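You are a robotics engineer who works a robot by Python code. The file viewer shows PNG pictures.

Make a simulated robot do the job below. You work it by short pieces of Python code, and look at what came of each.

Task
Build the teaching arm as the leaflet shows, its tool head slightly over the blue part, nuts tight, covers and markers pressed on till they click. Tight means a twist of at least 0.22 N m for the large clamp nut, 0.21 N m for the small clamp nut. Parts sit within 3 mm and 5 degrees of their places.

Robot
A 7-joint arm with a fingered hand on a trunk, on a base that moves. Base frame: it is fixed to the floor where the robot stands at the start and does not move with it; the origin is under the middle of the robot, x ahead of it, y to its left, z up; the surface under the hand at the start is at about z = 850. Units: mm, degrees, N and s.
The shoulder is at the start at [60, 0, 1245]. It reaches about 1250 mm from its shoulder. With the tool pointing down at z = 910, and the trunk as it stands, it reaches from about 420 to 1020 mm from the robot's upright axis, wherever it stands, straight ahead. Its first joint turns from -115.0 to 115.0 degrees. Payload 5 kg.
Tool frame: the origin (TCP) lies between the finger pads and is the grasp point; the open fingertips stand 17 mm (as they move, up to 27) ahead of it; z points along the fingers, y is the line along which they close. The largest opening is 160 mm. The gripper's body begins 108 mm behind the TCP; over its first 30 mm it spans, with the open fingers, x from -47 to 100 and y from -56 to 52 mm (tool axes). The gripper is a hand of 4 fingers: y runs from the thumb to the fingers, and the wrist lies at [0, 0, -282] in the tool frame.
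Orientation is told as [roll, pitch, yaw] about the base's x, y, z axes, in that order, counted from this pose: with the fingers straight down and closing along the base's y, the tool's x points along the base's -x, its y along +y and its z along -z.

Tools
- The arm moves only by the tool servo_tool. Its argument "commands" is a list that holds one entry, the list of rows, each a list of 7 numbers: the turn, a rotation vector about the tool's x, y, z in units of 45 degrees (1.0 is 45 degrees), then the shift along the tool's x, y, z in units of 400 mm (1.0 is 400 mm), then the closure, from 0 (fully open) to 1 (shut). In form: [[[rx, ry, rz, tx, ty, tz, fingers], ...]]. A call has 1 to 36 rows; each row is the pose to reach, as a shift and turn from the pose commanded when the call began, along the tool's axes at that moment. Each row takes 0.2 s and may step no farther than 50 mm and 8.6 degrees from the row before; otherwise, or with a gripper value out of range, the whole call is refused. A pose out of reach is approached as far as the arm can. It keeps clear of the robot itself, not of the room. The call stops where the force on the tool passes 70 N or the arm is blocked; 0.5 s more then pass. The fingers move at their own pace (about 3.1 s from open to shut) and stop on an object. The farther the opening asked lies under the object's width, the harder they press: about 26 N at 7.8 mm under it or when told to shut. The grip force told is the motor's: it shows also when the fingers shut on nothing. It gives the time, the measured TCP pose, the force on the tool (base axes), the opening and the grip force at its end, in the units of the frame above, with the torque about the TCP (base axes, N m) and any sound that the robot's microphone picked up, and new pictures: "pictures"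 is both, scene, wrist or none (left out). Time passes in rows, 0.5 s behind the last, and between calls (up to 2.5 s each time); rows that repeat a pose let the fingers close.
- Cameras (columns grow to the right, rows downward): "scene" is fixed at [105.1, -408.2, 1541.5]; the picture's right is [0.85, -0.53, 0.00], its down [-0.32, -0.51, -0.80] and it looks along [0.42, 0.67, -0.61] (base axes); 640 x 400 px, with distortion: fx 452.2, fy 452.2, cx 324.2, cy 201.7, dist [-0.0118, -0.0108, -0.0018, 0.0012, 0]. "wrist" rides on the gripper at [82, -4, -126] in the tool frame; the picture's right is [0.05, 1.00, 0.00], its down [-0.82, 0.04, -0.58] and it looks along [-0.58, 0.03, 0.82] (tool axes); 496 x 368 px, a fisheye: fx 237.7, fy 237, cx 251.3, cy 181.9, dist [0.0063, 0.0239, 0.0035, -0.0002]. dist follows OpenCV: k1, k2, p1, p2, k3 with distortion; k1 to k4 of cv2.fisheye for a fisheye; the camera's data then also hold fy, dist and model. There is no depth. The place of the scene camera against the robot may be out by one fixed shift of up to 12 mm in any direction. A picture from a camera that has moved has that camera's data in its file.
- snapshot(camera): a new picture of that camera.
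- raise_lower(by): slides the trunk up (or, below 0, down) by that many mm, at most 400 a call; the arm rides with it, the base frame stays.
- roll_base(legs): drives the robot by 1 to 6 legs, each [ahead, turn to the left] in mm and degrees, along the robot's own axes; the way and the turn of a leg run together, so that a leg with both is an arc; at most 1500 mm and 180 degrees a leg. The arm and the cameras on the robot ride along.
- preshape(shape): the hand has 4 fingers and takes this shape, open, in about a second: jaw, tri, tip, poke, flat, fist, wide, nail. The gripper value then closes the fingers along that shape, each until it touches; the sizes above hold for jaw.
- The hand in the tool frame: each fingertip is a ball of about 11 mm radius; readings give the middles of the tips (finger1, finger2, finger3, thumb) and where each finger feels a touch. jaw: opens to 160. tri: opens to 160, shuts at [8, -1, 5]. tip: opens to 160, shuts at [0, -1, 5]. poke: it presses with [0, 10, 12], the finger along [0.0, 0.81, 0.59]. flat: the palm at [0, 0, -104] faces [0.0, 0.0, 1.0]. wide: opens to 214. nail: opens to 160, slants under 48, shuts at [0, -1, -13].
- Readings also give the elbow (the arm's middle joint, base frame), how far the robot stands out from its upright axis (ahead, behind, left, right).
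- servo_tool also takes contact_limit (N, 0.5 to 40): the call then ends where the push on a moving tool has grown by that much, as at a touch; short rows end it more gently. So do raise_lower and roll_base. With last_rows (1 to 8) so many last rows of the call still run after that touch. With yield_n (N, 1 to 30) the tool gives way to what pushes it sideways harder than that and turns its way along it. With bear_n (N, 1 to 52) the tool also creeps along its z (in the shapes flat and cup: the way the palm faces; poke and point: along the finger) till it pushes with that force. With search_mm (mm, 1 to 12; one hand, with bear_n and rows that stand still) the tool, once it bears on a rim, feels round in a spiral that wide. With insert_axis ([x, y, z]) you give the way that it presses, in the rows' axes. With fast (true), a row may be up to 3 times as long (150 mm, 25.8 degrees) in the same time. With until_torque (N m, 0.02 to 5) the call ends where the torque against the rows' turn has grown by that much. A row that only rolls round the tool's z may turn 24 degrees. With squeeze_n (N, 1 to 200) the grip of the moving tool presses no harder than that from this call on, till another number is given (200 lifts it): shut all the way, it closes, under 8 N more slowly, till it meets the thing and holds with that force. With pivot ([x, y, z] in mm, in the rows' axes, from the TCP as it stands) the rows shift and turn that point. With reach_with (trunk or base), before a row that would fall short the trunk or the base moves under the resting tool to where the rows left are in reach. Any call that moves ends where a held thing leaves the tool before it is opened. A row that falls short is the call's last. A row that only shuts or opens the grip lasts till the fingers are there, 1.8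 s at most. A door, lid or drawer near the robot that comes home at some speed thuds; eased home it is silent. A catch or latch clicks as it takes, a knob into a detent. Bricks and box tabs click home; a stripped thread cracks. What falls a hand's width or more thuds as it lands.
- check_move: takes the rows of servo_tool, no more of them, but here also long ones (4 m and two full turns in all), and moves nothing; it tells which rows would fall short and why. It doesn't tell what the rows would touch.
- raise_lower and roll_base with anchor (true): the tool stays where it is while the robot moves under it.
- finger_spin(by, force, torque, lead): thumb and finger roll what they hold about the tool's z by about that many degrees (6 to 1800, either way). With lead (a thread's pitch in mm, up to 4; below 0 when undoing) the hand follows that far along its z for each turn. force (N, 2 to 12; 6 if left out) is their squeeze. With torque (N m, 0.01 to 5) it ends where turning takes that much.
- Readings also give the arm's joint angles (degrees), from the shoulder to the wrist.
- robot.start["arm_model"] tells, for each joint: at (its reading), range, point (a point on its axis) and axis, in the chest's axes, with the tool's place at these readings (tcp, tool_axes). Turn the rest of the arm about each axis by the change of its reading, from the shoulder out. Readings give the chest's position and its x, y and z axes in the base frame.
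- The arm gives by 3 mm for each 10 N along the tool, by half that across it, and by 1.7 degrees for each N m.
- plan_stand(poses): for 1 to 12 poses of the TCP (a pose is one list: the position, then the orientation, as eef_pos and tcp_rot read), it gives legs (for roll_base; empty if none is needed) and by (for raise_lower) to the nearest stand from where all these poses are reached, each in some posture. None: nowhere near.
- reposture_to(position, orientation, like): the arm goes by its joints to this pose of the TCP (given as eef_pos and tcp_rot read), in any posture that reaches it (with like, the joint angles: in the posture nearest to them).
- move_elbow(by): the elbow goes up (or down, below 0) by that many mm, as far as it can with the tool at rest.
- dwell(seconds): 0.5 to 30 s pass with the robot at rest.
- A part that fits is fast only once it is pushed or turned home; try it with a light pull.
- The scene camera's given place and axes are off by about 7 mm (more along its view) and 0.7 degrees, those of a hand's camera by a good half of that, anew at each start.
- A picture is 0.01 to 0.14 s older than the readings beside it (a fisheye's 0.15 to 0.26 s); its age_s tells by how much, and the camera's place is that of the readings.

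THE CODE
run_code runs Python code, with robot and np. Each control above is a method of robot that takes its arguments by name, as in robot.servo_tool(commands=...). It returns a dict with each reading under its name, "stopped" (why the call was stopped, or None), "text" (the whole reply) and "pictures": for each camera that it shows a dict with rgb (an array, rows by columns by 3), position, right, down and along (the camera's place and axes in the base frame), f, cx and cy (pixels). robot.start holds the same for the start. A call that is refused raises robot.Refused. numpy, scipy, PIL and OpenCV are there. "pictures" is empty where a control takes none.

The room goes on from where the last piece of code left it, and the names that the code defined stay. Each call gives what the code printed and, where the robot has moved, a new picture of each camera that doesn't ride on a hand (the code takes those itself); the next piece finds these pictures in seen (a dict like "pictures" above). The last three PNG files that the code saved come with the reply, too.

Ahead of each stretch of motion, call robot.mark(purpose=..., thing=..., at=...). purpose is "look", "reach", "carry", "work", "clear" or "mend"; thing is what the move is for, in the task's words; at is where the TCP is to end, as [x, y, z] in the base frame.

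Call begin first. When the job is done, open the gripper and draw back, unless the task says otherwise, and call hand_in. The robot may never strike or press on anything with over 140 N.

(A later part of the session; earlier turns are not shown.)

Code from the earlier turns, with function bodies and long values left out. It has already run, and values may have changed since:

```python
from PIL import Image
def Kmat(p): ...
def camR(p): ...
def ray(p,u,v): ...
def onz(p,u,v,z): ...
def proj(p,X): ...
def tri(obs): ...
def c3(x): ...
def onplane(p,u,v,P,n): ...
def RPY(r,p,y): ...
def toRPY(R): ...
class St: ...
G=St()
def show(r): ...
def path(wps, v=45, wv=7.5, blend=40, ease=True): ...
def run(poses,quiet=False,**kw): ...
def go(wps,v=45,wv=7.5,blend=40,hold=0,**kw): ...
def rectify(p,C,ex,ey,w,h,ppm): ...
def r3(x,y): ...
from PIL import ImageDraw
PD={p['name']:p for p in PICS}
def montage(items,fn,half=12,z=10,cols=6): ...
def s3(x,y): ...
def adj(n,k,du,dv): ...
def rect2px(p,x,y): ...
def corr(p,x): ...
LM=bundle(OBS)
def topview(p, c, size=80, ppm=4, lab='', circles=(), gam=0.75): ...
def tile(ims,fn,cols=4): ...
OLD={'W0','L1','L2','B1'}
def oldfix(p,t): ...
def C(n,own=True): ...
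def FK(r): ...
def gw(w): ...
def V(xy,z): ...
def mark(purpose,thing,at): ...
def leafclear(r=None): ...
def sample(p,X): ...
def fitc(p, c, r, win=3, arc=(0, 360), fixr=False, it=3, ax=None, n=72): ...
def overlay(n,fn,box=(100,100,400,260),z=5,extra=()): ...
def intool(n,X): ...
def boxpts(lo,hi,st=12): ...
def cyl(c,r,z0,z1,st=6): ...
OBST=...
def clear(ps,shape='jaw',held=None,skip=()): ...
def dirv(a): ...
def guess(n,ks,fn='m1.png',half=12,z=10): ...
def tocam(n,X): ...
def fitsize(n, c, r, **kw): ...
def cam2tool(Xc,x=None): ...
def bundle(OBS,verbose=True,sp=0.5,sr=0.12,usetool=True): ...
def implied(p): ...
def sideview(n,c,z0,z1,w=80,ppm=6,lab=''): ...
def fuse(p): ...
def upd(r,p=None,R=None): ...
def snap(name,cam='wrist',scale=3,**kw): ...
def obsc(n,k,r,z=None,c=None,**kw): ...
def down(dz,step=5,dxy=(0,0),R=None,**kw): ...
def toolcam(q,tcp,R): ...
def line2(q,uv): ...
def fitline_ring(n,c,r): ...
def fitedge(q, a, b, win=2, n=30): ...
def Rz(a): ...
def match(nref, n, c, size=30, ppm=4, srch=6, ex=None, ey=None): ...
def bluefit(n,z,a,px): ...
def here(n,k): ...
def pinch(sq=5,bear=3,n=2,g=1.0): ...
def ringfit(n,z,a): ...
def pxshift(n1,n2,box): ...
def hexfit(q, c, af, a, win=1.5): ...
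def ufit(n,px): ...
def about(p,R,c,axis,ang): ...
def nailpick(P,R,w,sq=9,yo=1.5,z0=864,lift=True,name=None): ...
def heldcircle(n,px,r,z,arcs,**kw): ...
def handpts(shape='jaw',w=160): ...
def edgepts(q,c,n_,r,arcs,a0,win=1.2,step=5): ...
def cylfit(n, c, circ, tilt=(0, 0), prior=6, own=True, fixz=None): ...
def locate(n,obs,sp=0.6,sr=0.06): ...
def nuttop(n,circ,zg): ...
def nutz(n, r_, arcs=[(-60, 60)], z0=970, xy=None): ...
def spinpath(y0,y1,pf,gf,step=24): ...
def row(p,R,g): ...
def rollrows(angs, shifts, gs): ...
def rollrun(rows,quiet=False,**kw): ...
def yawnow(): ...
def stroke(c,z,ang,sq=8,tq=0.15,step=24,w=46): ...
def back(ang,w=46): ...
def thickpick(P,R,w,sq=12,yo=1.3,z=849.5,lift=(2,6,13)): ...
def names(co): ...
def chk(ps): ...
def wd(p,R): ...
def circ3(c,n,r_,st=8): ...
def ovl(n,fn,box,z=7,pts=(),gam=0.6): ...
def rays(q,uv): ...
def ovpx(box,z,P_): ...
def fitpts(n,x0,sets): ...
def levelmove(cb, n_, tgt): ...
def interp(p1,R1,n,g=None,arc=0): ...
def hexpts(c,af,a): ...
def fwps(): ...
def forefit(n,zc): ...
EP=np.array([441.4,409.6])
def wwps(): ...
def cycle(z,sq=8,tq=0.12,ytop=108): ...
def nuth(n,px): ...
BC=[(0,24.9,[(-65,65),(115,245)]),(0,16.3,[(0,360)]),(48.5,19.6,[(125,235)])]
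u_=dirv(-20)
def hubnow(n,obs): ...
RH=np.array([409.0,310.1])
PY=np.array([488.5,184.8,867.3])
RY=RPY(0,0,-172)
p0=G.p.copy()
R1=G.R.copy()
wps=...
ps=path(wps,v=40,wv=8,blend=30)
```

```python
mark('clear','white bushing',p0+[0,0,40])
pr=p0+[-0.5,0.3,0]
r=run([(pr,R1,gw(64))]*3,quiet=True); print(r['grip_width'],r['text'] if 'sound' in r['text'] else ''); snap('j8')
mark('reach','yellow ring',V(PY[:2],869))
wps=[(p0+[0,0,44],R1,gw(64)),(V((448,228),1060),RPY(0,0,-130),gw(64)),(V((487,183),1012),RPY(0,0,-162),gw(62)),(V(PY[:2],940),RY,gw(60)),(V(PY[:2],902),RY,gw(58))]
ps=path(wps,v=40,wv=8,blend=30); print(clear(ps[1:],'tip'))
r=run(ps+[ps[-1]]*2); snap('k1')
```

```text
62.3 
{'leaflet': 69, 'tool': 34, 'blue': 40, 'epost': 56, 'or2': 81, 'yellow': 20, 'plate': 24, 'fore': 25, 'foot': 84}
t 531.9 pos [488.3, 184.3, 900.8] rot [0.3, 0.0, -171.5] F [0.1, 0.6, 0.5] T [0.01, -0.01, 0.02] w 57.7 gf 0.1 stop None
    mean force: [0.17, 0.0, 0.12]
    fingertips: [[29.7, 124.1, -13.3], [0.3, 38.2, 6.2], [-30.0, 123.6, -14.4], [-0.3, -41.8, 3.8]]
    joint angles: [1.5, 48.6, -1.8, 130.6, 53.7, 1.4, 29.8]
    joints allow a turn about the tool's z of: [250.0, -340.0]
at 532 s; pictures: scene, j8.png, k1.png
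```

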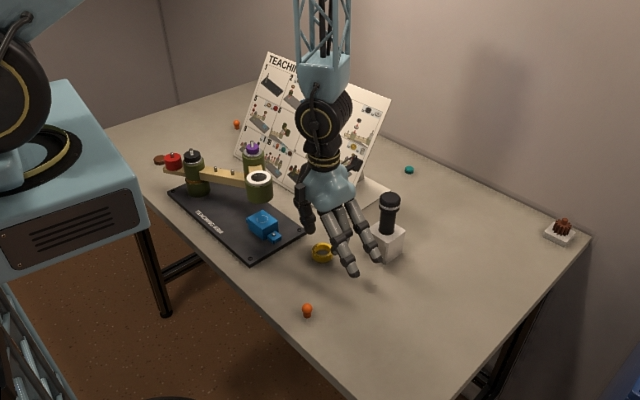

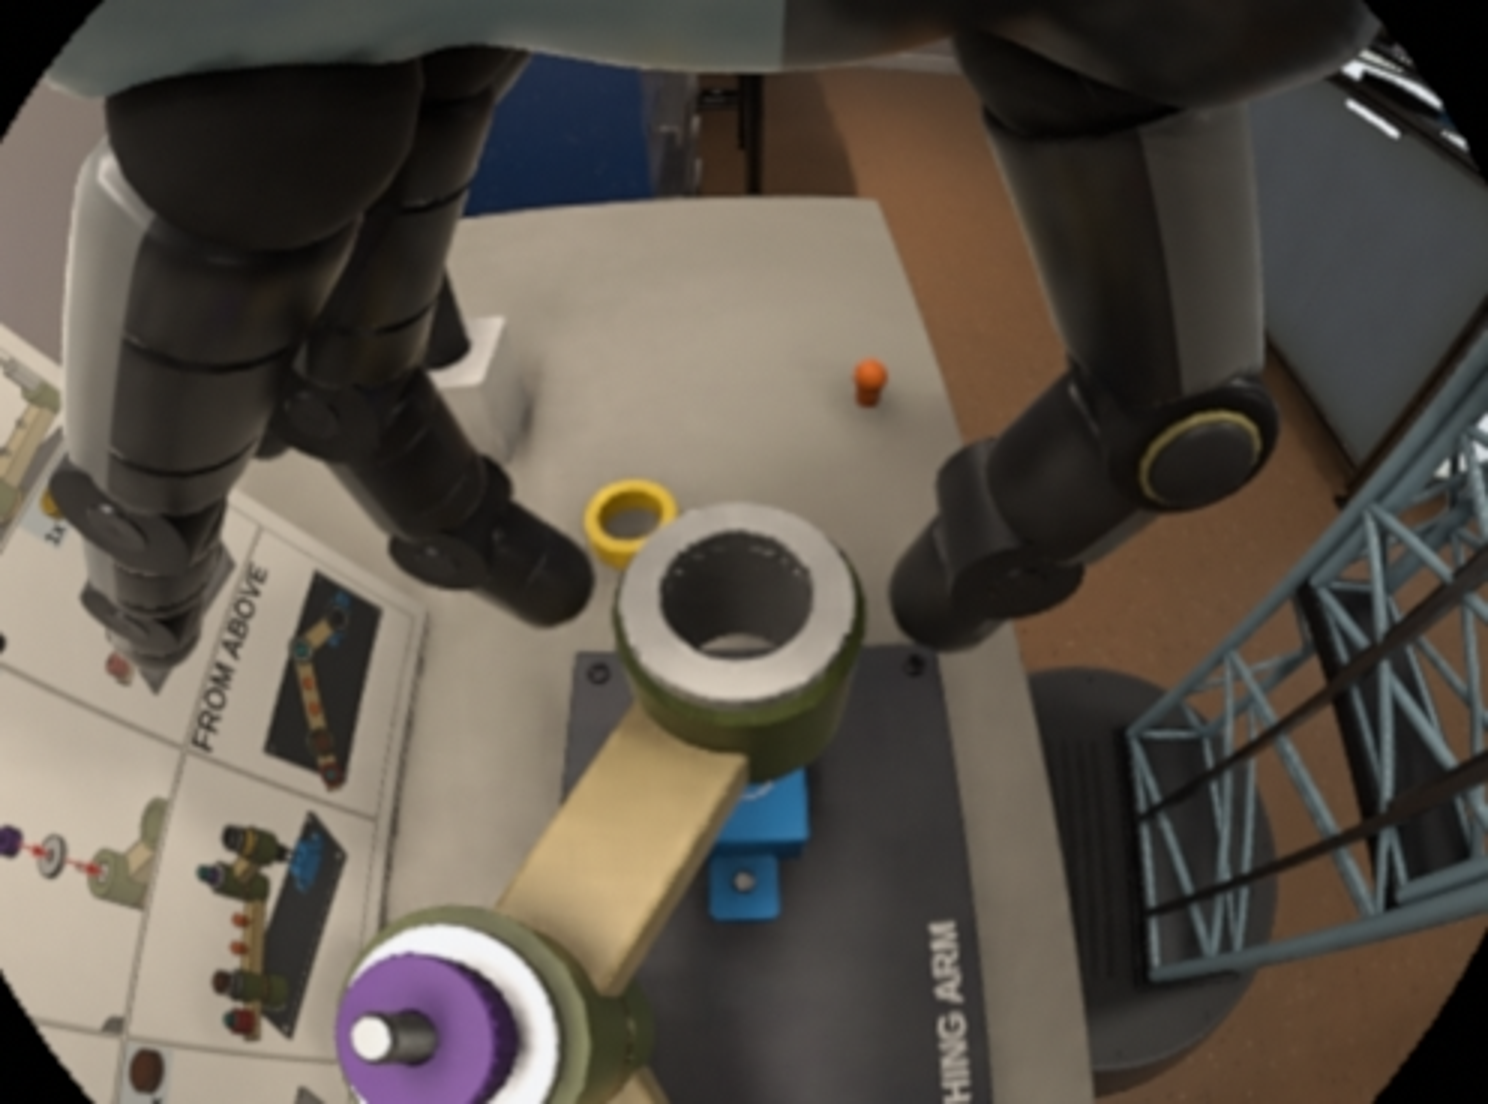

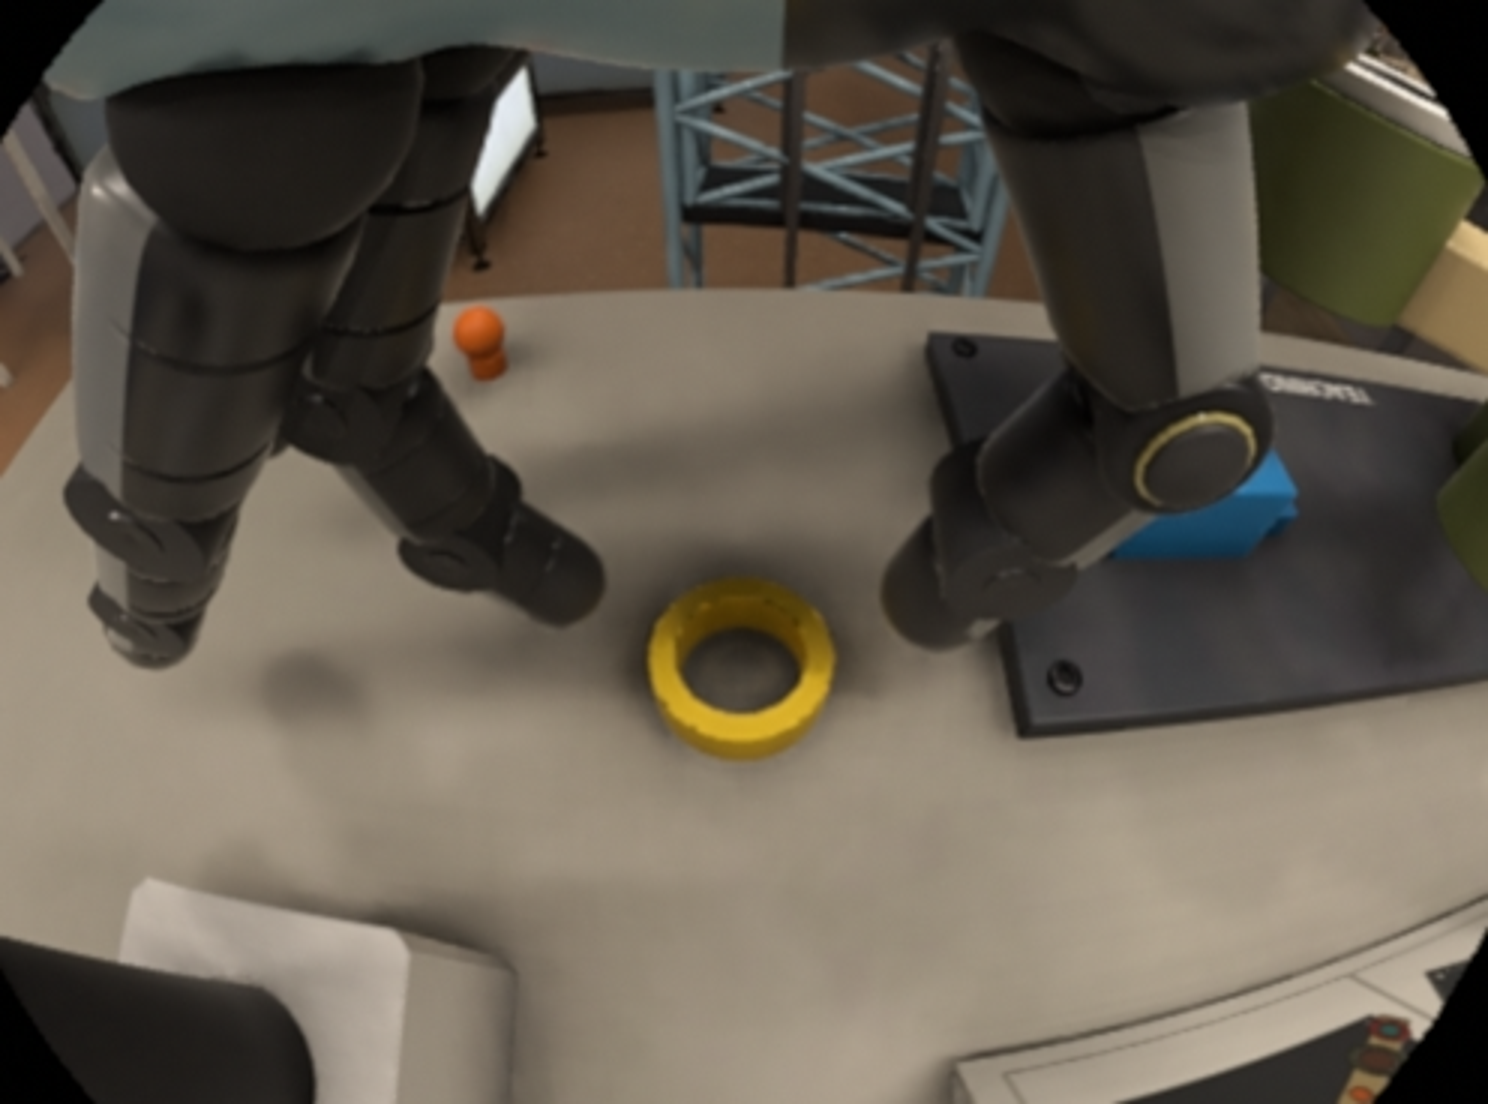

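```python
q=hubnow('j8',{'sc3':(598,673),'sc4':(916,664),'pin1':(743,881),'or2':(871,376)})
cf=cylfit('j8',V(RH,1009),BC[:2],prior=1); print('bush',cf, fitc(q,V(RH,1009),16.3,win=3),fitc(q,V(RH,1009),24.9,win=2))
q=C('k1'); a1=fitc(q,PY,22.9,win=2.5,arc=[(-172-100,-172+100)]); a2=fitc(q,a1[0],16.35,win=1.5,arc=[(8-70,8+70)],fixr=True); a3=fitc(q,V(a1[0][:2],851),22.9,win=1.5,arc=[(8-70,8+70)],fixr=True); print(a1,a2,a3)
PYn=(a1[0]+a2[0])/2; TY=V(PYn[:2],868.7)+RY@np.array([0,1.4,0])
r=run([(V(TY[:2],z),RY,gw(w_)) for z,w_ in ((895,55),(887,53),(880,53),(875,53),(871.5,53),(869.5,53),(868.5,53),(868.5,53))],contact_limit=2.5,quiet=True); e_=TY-G.mp; print(e_,RY.T@e_,r['stopped'])
r=run([(G.p.copy(),RY,1.)]*4,squeeze_n=10); print(G.mp); snap('k2')
```

```text
DP [ 0.02 -0.41 -0.04  0.02  0.01  0.  ] {'sc3': np.float64(0.3), 'sc4': np.float64(0.5), 'pin1': np.float64(0.1), 'or2': np.float64(0.3)}
bush (array([ 410.02,  309.8 , 1007.8 ]), array([ 0.01, -0.4 ]), array([-0.  ,  0.01,  1.  ]), 0.21) (array([ 409.91,  310.34, 1009.  ]), 16.19, 0.11) (array([ 409.8 ,  310.48, 1009.  ]), 24.81, 0.12)
(array([488.85, 185.14, 867.3 ]), 22.94, 0.16) (array([488.37, 185.06, 867.3 ]), 16.35, 0.08) (array([488.04, 185.1 , 851.  ]), 22.9, 0.1)
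[-0.44  0.15 -0.77] [-0.42 -0.21  0.77] None
t 535.5 pos [488.6, 184.3, 868.9] rot [-0.4, -0.2, -172.0] F [0.5, -0.4, 0.1] T [-0.01, 0.01, 0.01] w 40.5 gf 10.0 stop None
    mean force: [-0.06, 0.16, 0.3]
    fingertips: [[30.6, 118.7, -9.8], [0.4, 30.5, 5.4], [-29.8, 117.8, -8.2], [-0.3, -32.3, 3.7]]
    touch: [-, [-1.3, 22.5, 6.1], -, [2.1, -22.5, 4.2]]
    joint angles: [6.7, 52.9, 3.2, 128.9, 52.6, -2.7, 29.4]
    joints allow a turn about the tool's z of: [180.0, -350.0]
[488.97 183.6  869.09]
at 535 s; pictures: scene, k2.png
```

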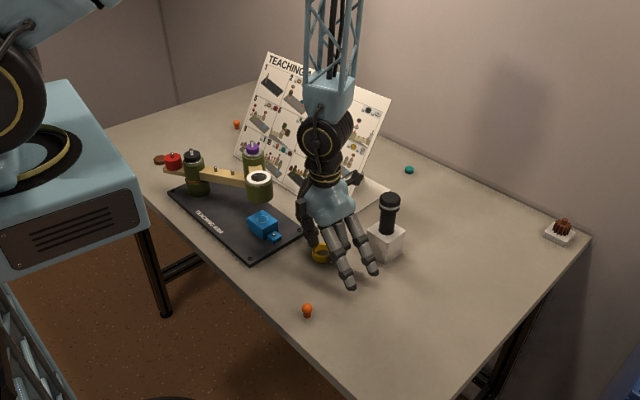

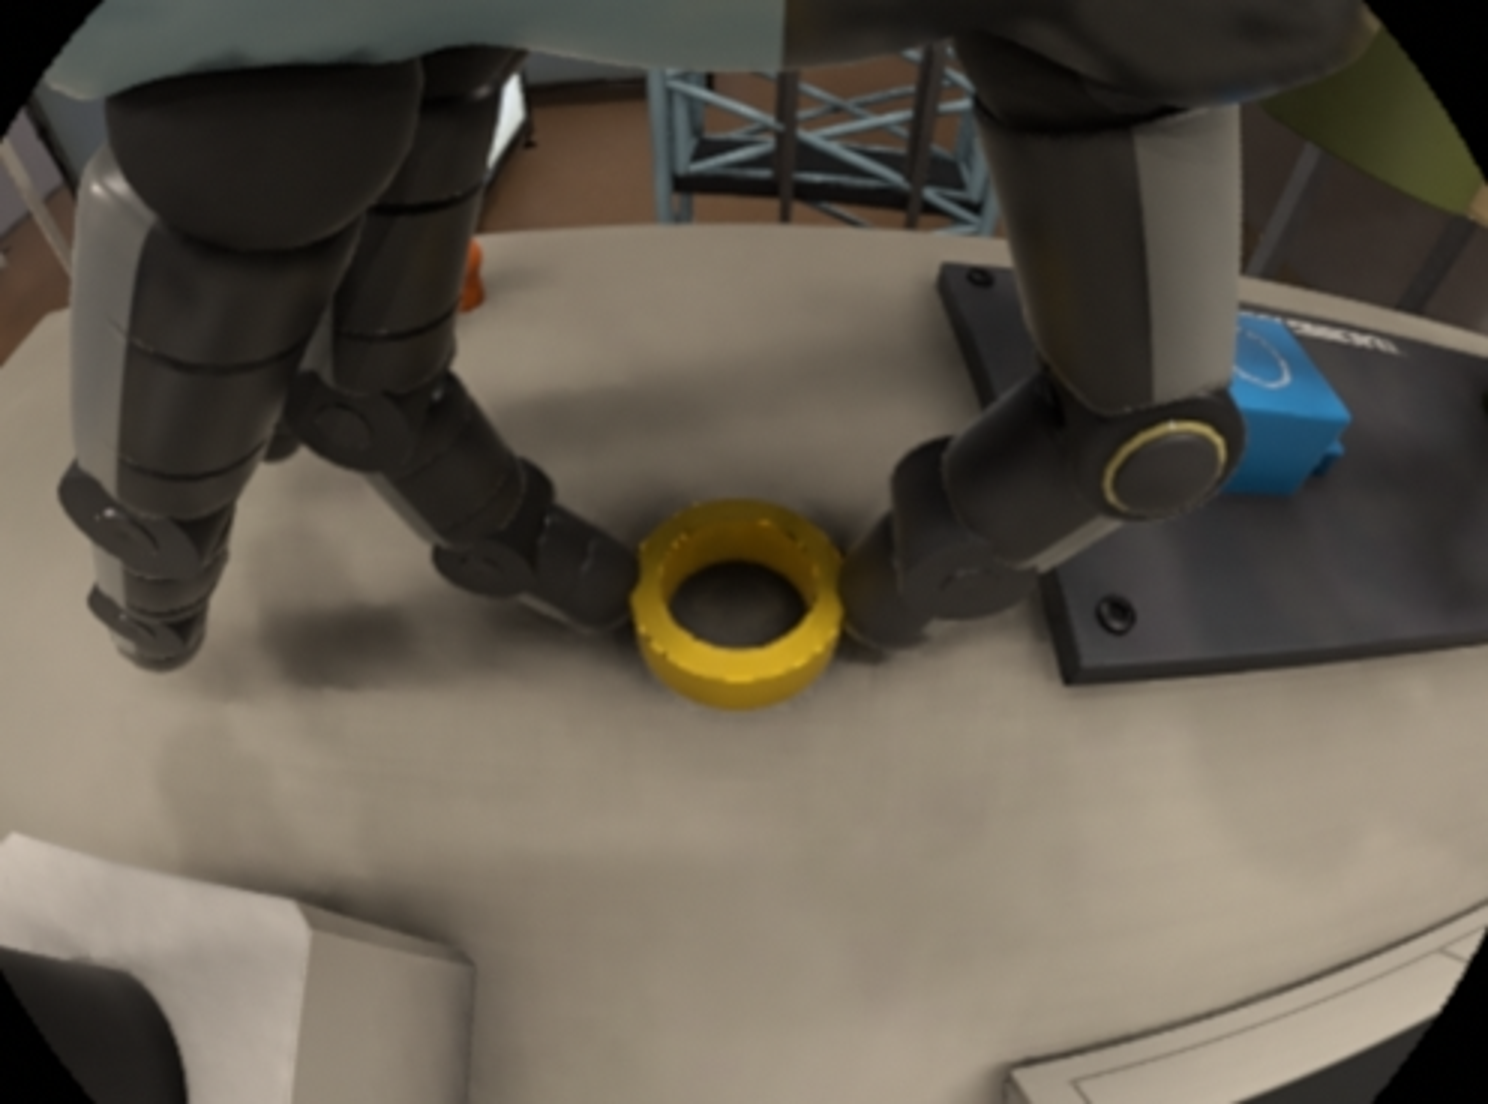

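```python
q=C('k2'); a1=fitc(q,PYn,22.9,win=2.5,arc=[(-172-65,-172+65)],fixr=True); a2=fitc(q,a1[0],16.35,win=1.5,arc=[(8-70,8+70)],fixr=True); yelT=intool('k2',(a1[0]+a2[0])/2); print(a1,a2,yelT)
LM.pop('yellow'); OBST.pop('yellow'); RH=np.array([409.8,310.3])
mark('carry','yellow ring',V(RH,1027))
p0=G.p.copy(); HY=V(RH,1031)-RY@np.array([yelT[0],yelT[1],0])
r=run([(p0+[0,0,z],RY,1.) for z in (0.8,2.5,6,13,24)],quiet=True); print(r['grip_width'],r['grasp_force'],r['ft_force'])
if r['grip_width']>35:
    wps=[(V((487,184),1040),RY,1.),(V(HY[:2]+[14,-22],1052),RY,1.),(HY+[0,0,6],RY,1.)]
    ps=path(wps,v=34,wv=7,blend=35)+[(HY+[0,0,1.5],RY,1.)]+[(HY,RY,1.)]*3; print(clear(ps[:-5],'tip',held=cyl((0,-1),23,2,18)),min(wd(a,b) for a,b,_ in ps))
    r=run(ps); snap('k3'); snap('k3s','scene',0)
```

```text
(array([489.05, 183.37, 867.3 ]), 22.9, 0.18) (array([488.6 , 183.16, 867.3 ]), 16.35, 0.1) [-0.2   0.65  2.  ]
40.5 9.2 [0.6, 0.5, 0.4]
{'leaflet': 73, 'tool': 35, 'blue': 47, 'epost': 37, 'or2': 89, 'plate': 49, 'fore': 15, 'foot': 82} 399.45981172557214
t 539.9 pos [409.4, 310.2, 1030.7] rot [0.3, 0.0, -172.2] F [-0.1, 0.9, -1.0] T [-0.02, -0.03, 0.01] w 40.5 gf 10.2 stop None
    mean force: [-0.05, 0.41, -0.35]
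    fingertips: [[29.7, 94.8, 4.0], [0.4, 30.5, 5.4], [-30.5, 94.7, 4.7], [-0.3, -32.3, 3.7]]
    touch: [-, [-0.7, 22.8, 5.6], -, [1.9, -22.0, 4.6]]
    joint angles: [-35.7, 31.1, -22.0, 141.6, 50.3, 14.3, 53.9]
    joints allow a turn about the tool's z of: [140.0, -340.0]
at 540 s; pictures: scene, k3.png
```

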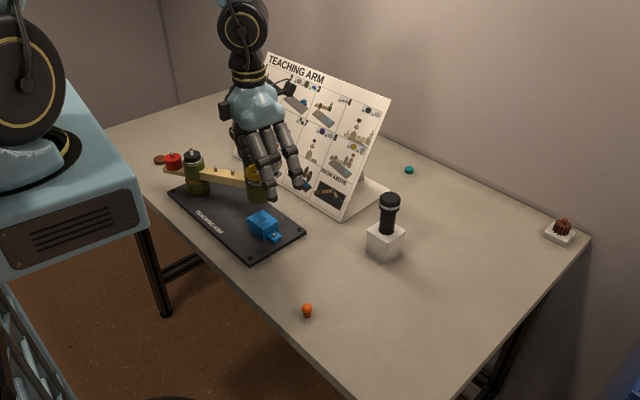

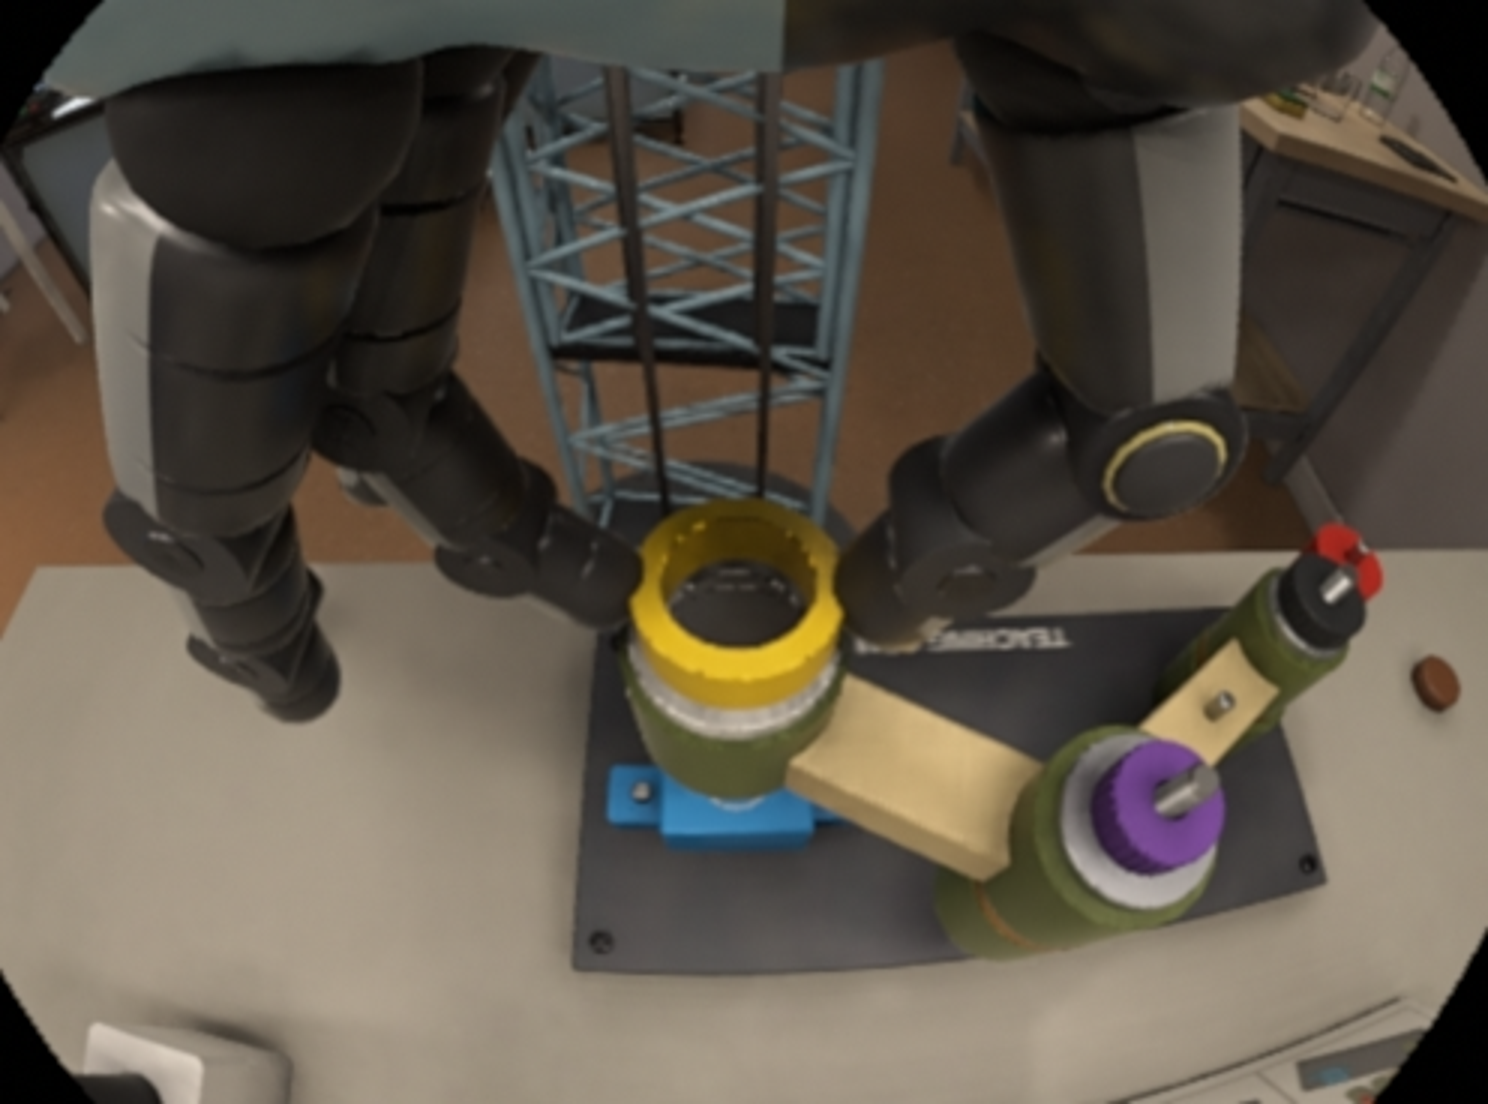

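```python
q=hubnow('k3',{'sc3':(601,942),'sc2':(1308,864),'pin2':(641,790),'estud':(1204,779),'post':(1345,577),'pinA':(1224,700)}); a_=-172
dz_=C('k2')['position'][2]-867.3; zt=q['position'][2]-dz_; print(zt,G.mp)
y1=fitc(q,V(RH,zt),22.9,win=2.5,arc=[(a_-65,a_+65)],fixr=True); y2=fitc(q,V(RH,zt),16.35,win=2,arc=[(a_+110,a_+250)],fixr=True); y3=fitc(q,V(RH,zt-16.3),22.9,win=1.5,arc=[(a_+115,a_+245)],fixr=True); y4=fitc(q,V(RH,zt-16.3),16.35,win=1.2,arc=[(a_-55,a_+55)],fixr=True); print(y1,y2,y3,y4,sep='\n')
f1=fitc(q,V(RH,1003),24.9,win=1.2,arc=[(a_+105,a_+255)],fixr=True); f2=fitc(q,V(RH,1003),27.8,win=1.5,arc=[(a_+75,a_+120)],fixr=True); print(f1,f2)
ovl('k3','ov.png',(195,95,305,215),8,[np.r_[circ3(y2[0],[0,0,1],22.9),circ3(y2[0],[0,0,1],16.35)],np.r_[circ3(y3[0],[0,0,1],22.9),circ3(y3[0],[0,0,1],16.35)],np.r_[circ3(V(RH,1009),[0,0,1],24.9),circ3(V(RH,1009),[0,0,1],16.3)],np.r_[circ3(V(RH,1003),[0,0,1],24.9),circ3(V(RH,1003),[0,0,1],27.8)]])
```

```text
DP [ 0.11  0.8  -0.71 -0.04 -0.02 -0.03] {'sc3': np.float64(0.2), 'sc2': np.float64(0.4), 'pin2': np.float64(0.4), 'estud': np.float64(0.1), 'post': np.float64(2.0), 'pinA': np.float64(0.2)}
1029.923840665302 [ 409.6   311.2  1030.83]
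(array([ 408.39,  310.31, 1029.92]), 22.9, 0.33)
(array([ 408.83,  310.26, 1029.92]), 16.35, 0.01)
(array([ 408.47,  310.17, 1013.62]), 22.9, 0.09)
(array([ 411.49,  307.32, 1013.62]), 16.35, 0.38)
(array([ 409.22,  309.58, 1003.  ]), 24.9, 0.23) (array([ 405.68,  310.62, 1003.  ]), 27.8, 0.18)
at 540 s; pictures: ov.png
```

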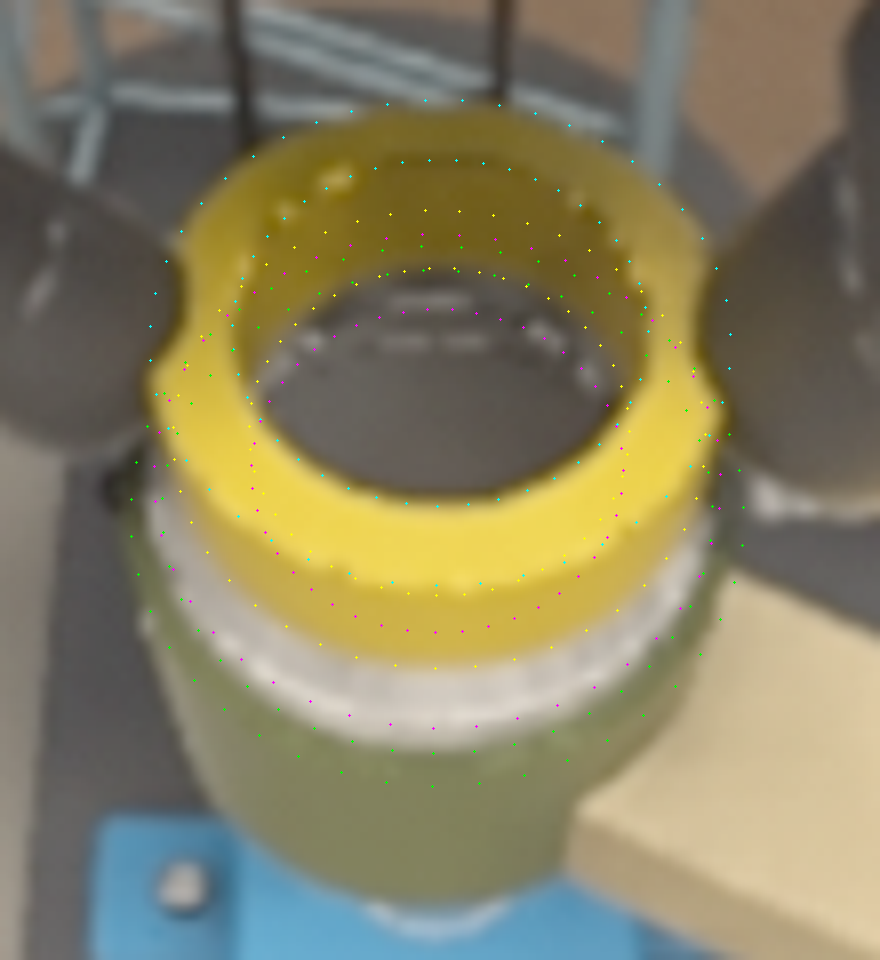

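```python
p1=G.p+[0.6,-0.65,0]
r=run([(p1-[0,0,d_],RY,1.) for d_ in (0.6,1.8,3,4,5,6,7,8)],contact_limit=2); print(G.mp,G.mp-p1); snap('k4')
```

```text
t 541.9 pos [408.8, 310.5, 1026.4] rot [-0.4, 0.0, -171.6] F [0.3, -0.2, 1.3] T [-0.03, 0.02, -0.03] w 40.5 gf 9.9 stop stopped in row 8: the force on the tool changed by as much as was asked; the commanded pose now lies on the row's line, as far along as the tool got
    fingertips: [[29.7, 94.8, 4.0], [0.4, 30.5, 5.4], [-30.5, 94.7, 4.7], [-0.4, -31.6, 4.3]]
    touch: [-, [-0.3, 21.6, 6.1], -, [2.8, -22.0, 3.4]]
    joint angles: [-33.1, 31.4, -19.6, 141.6, 51.5, 13.5, 51.6]
    joints allow a turn about the tool's z of: [140.0, -350.0]
    stopped in row 8: the force on the tool changed by as much as was asked; the commanded pose now lies on the row's line, as far along as the tool got
[ 409.21  310.52 1026.53] [-1.   -0.04 -4.31]
at 542 s; pictures: scene, k4.png
```

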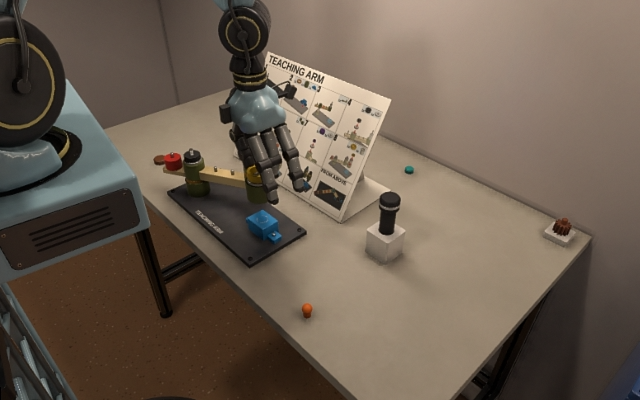

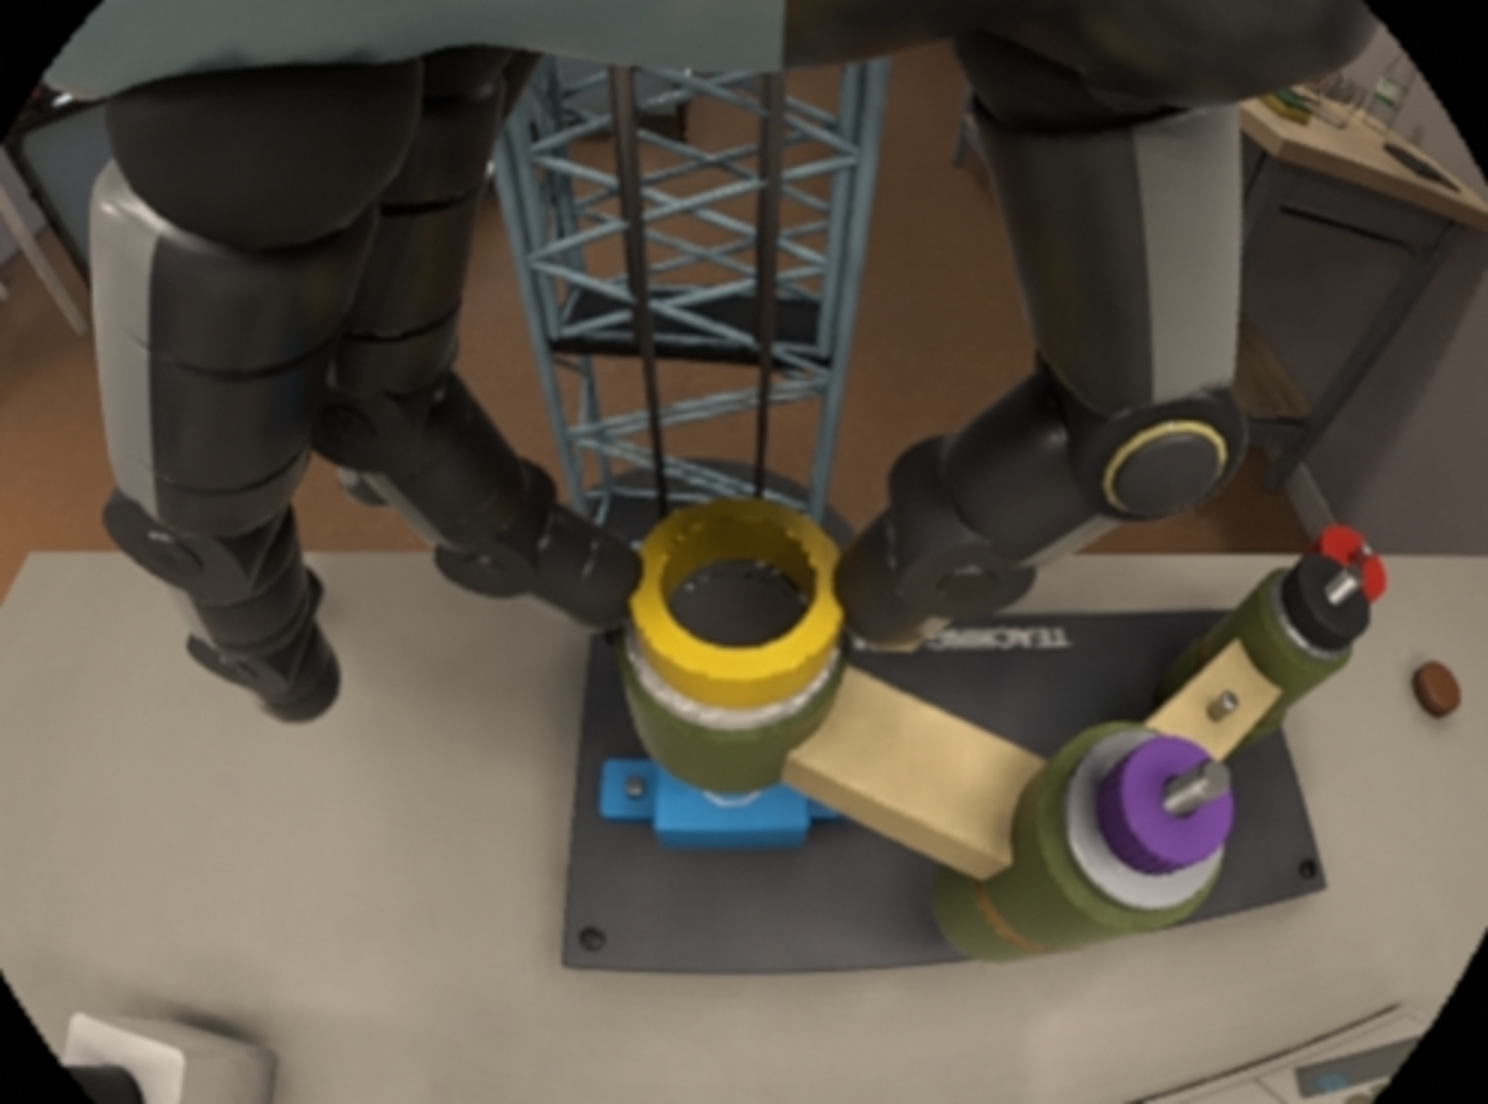

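```python
q=hubnow('k4',{'sc3':(592,938),'sc2':(1308,869),'pin2':(635,786),'estud':(1214,776),'post':(1350,578),'pinA':(1228,700)}); a_=-172
zt=1025.3
y1=fitc(q,V(RH,zt),22.9,win=2.5,arc=[(a_-65,a_+65)],fixr=True); y2=fitc(q,V(RH,zt),16.35,win=2,arc=[(a_+110,a_+250)],fixr=True); y3=fitc(q,V(RH,1009),22.9,win=1.5,arc=[(a_+115,a_+245)],fixr=True); print(y1,y2,y3,sep='\n')
f1=fitc(q,V(RH,1003),24.9,win=1.0,arc=[(a_+100,a_+260)],fixr=True); print(f1)
ovl('k4','ov.png',(195,95,305,215),8,[np.r_[circ3(y3[0],[0,0,1],22.9,16)],np.r_[circ3(f1[0],[0,0,1],24.9,16),circ3(f1[0]+[0,0,6],[0,0,1],24.9,16)]])
ims=[]
for n_,bx_ in (('f3',(170,620,370,770)),('h4',(150,620,350,770)),('f6',(520,250,760,430)),('g4',(220,820,460,1000))):
    im=Image.open(n_+'.png').crop(bx_); ims.append(im.resize((700,525),Image.BICUBIC))
tile(ims,'lf.png',cols=2)
```

```text
DP [ 0.22  0.17 -0.55 -0.01 -0.01 -0.04] {'sc3': np.float64(0.2), 'sc2': np.float64(0.3), 'pin2': np.float64(0.1), 'estud': np.float64(0.1), 'post': np.float64(2.1), 'pinA': np.float64(0.5)}
(array([ 408.53,  310.37, 1025.3 ]), 22.9, 0.41)
(array([ 409.06,  310.34, 1025.3 ]), 16.35, 0.03)
(array([ 408.76,  310.6 , 1009.  ]), 22.9, 0.13)
(array([ 409.04,  309.46, 1003.  ]), 24.9, 0.12)
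at 542 s; pictures: ov.png, lf.png
```

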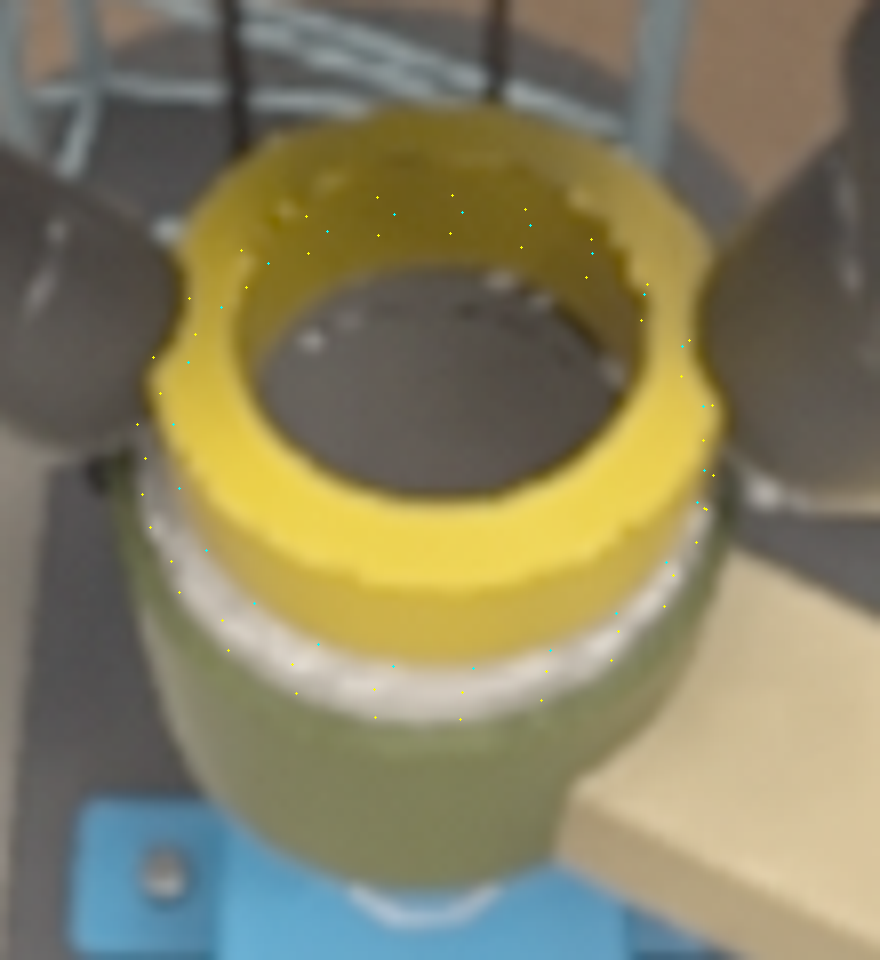

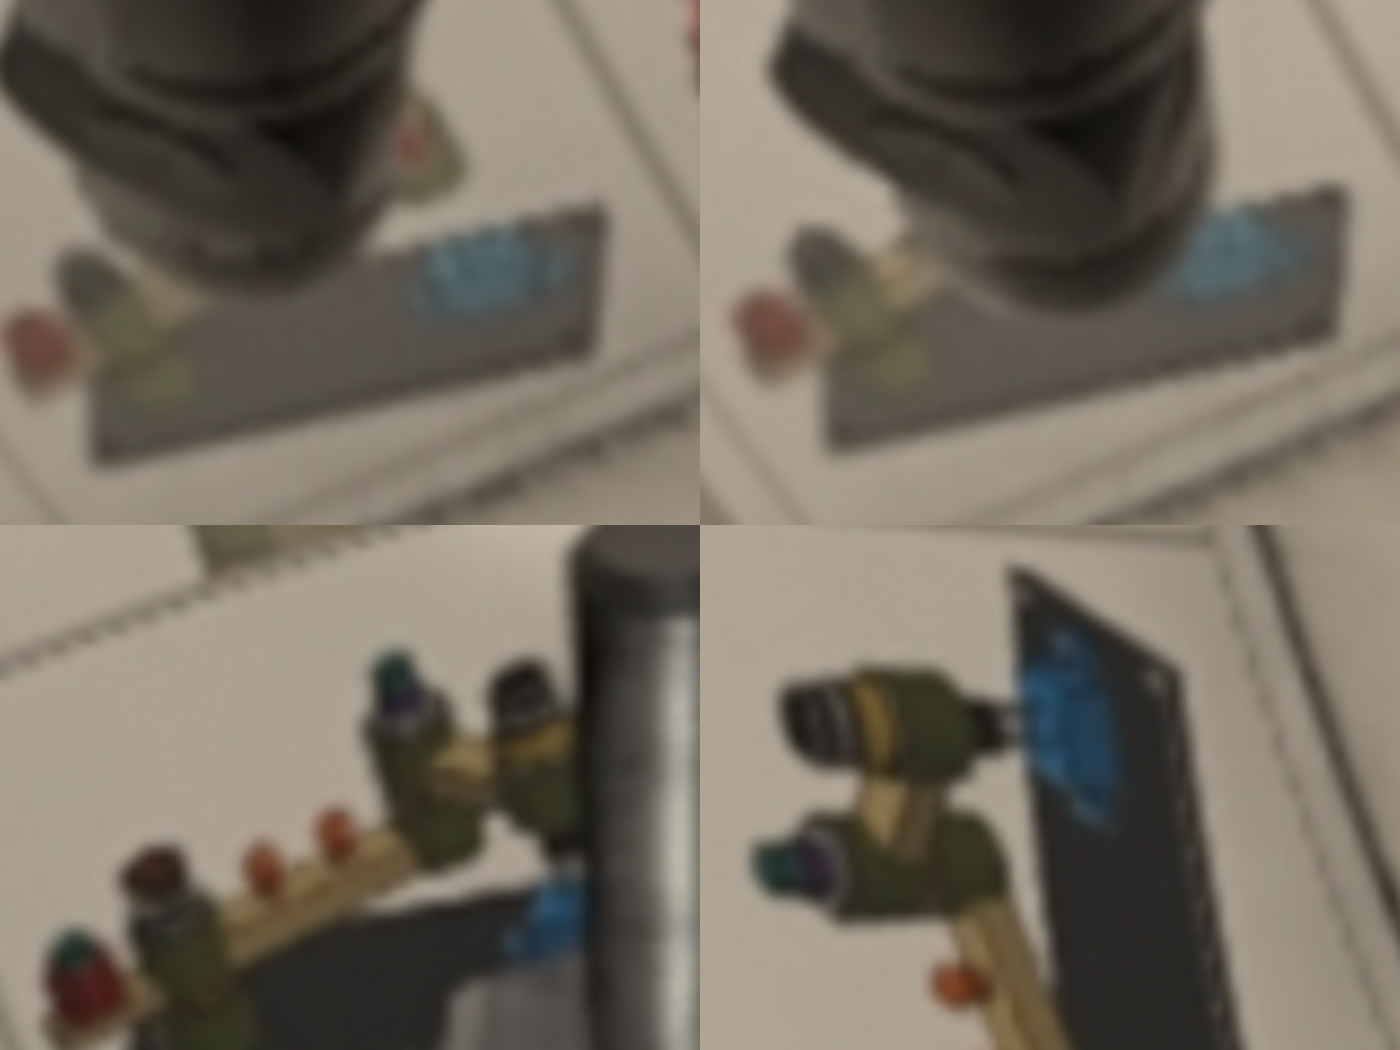

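```python
A_=np.array(LM['TL']); print(A_,LM['g21'],LM['g22'],LM['g31'],LM['g32'],LM['g12'],LM['g02'])
exL=LM['g32']-LM['g02']; exL/=np.linalg.norm(exL); eyL=(LM['g22']+LM['g32']+LM['g02'])-(LM['g21']+LM['g31']+LM['g01']); eyL-=exL*(eyL@exL); eyL/=np.linalg.norm(eyL)
def lview(n,c,w,h,ppm,gam=0.8):
    t=rectify(C(n),c,exL,eyL,w,h,ppm).astype(float); t=np.clip(t/np.percentile(t,92,axis=(0,1)),0,1)**gam*255; im=Image.fromarray(t.astype(np.uint8)); ImageDraw.Draw(im).text((2,2),n,fill=(255,0,0)); return im
cfin=LM['g22']+exL*50+eyL*42; c8=LM['g32']+exL*50-eyL*42; c9=LM['g02']+exL*50+eyL*42
for nm,c in (('fin',cfin),('8',c8),('9',c9)):
    L=[]
    for n_ in PD:
        if PD[n_].get('model')!='fisheye' or n_ in OLD: continue
        q=C(n_); d=c-q['position']; dist=np.linalg.norm(d); u=proj(q,c)[0]
        nrm=np.cross(exL,eyL); cs=abs(d@nrm)/dist
        if 10<u[0]<485 and 10<u[1]<330 and d@q['along']>0: L.append((round(dist/np.sqrt(cs)),n_,np.round(u)))
    print(nm,sorted(L,key=lambda a:a[0])[:16])
tile([lview(n_,cfin,100,80,5) for n_ in ('h0','g4','i4','i3','f6','f5')],'lf.png',cols=3)
tile([lview(n_,c8,100,90,5) for n_ in ('h0','g3','j6','f6','f5','h4')],'lf8.png',cols=3)
```

```text
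[ 627.42  693.6  1117.55] [ 617.04  475.98 1014.35] [574.08 465.6  939.16] [ 638.59  377.68 1015.31] [596.48 367.38 939.87] [551.02 564.2  938.56] [527.38 660.43 939.09]
fin [(258, 'h0', array([388.,  46.])), (259, 'g4', array([387.,  46.])), (273, 'f6', array([280., 244.])), (294, 'i4', array([137.,  86.])), (298, 'i7', array([341.,  29.])), (300, 'i5', array([338.,  27.])), (300, 'i6', array([339.,  26.])), (302, 'j8', array([409.,  62.])), (303, 'i8', array([333.,  28.])), (303, 'j7', array([409.,  62.])), (304, 'f5', array([277., 213.])), (304, 'j6', array([411.,  64.])), (307, 'f4', array([277., 211.])), (314, 'h4', array([276., 208.])), (317, 'g3', array([363.,  42.])), (319, 'f3', array([275., 205.]))]
8 [(284, 'h0', array([484., 159.])), (285, 'g4', array([483., 158.])), (300, 'i7', array([483.,  77.])), (301, 'i5', array([480.,  72.])), (301, 'i6', array([481.,  72.])), (303, 'i8', array([476.,  70.])), (306, 'j7', array([453., 176.])), (306, 'j8', array([453., 176.])), (309, 'j6', array([454., 177.])), (317, 'g3', array([449., 133.])), (329, 'i10', array([131., 250.])), (330, 'i11', array([136., 256.])), (333, 'j4', array([434., 162.])), (335, 'j5', array([434., 160.])), (336, 'i9', array([135., 245.])), (337, 'j3', array([433., 159.]))]
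9 [(251, 'u6', array([453., 155.])), (262, 'n10', array([436.,  24.])), (262, 'n11', array([437.,  29.])), (263, 'n9', array([441.,  33.])), (266, 'n7', array([444.,  40.])), (272, 'u4', array([437., 143.])), (272, 'u5', array([435., 140.])), (280, 'n5', array([48., 76.])), (288, 'r19', array([380., 273.])), (289, 'n8', array([58., 64.])), (292, 'u3', array([422., 132.])), (292, 'n6', array([57., 63.])), (297, 'w4', array([410., 205.])), (303, 'n4', array([407., 202.])), (306, 'p3', array([250., 315.])), (306, 'r18', array([369., 247.]))]
at 542 s; pictures: lf.png, lf8.png
```

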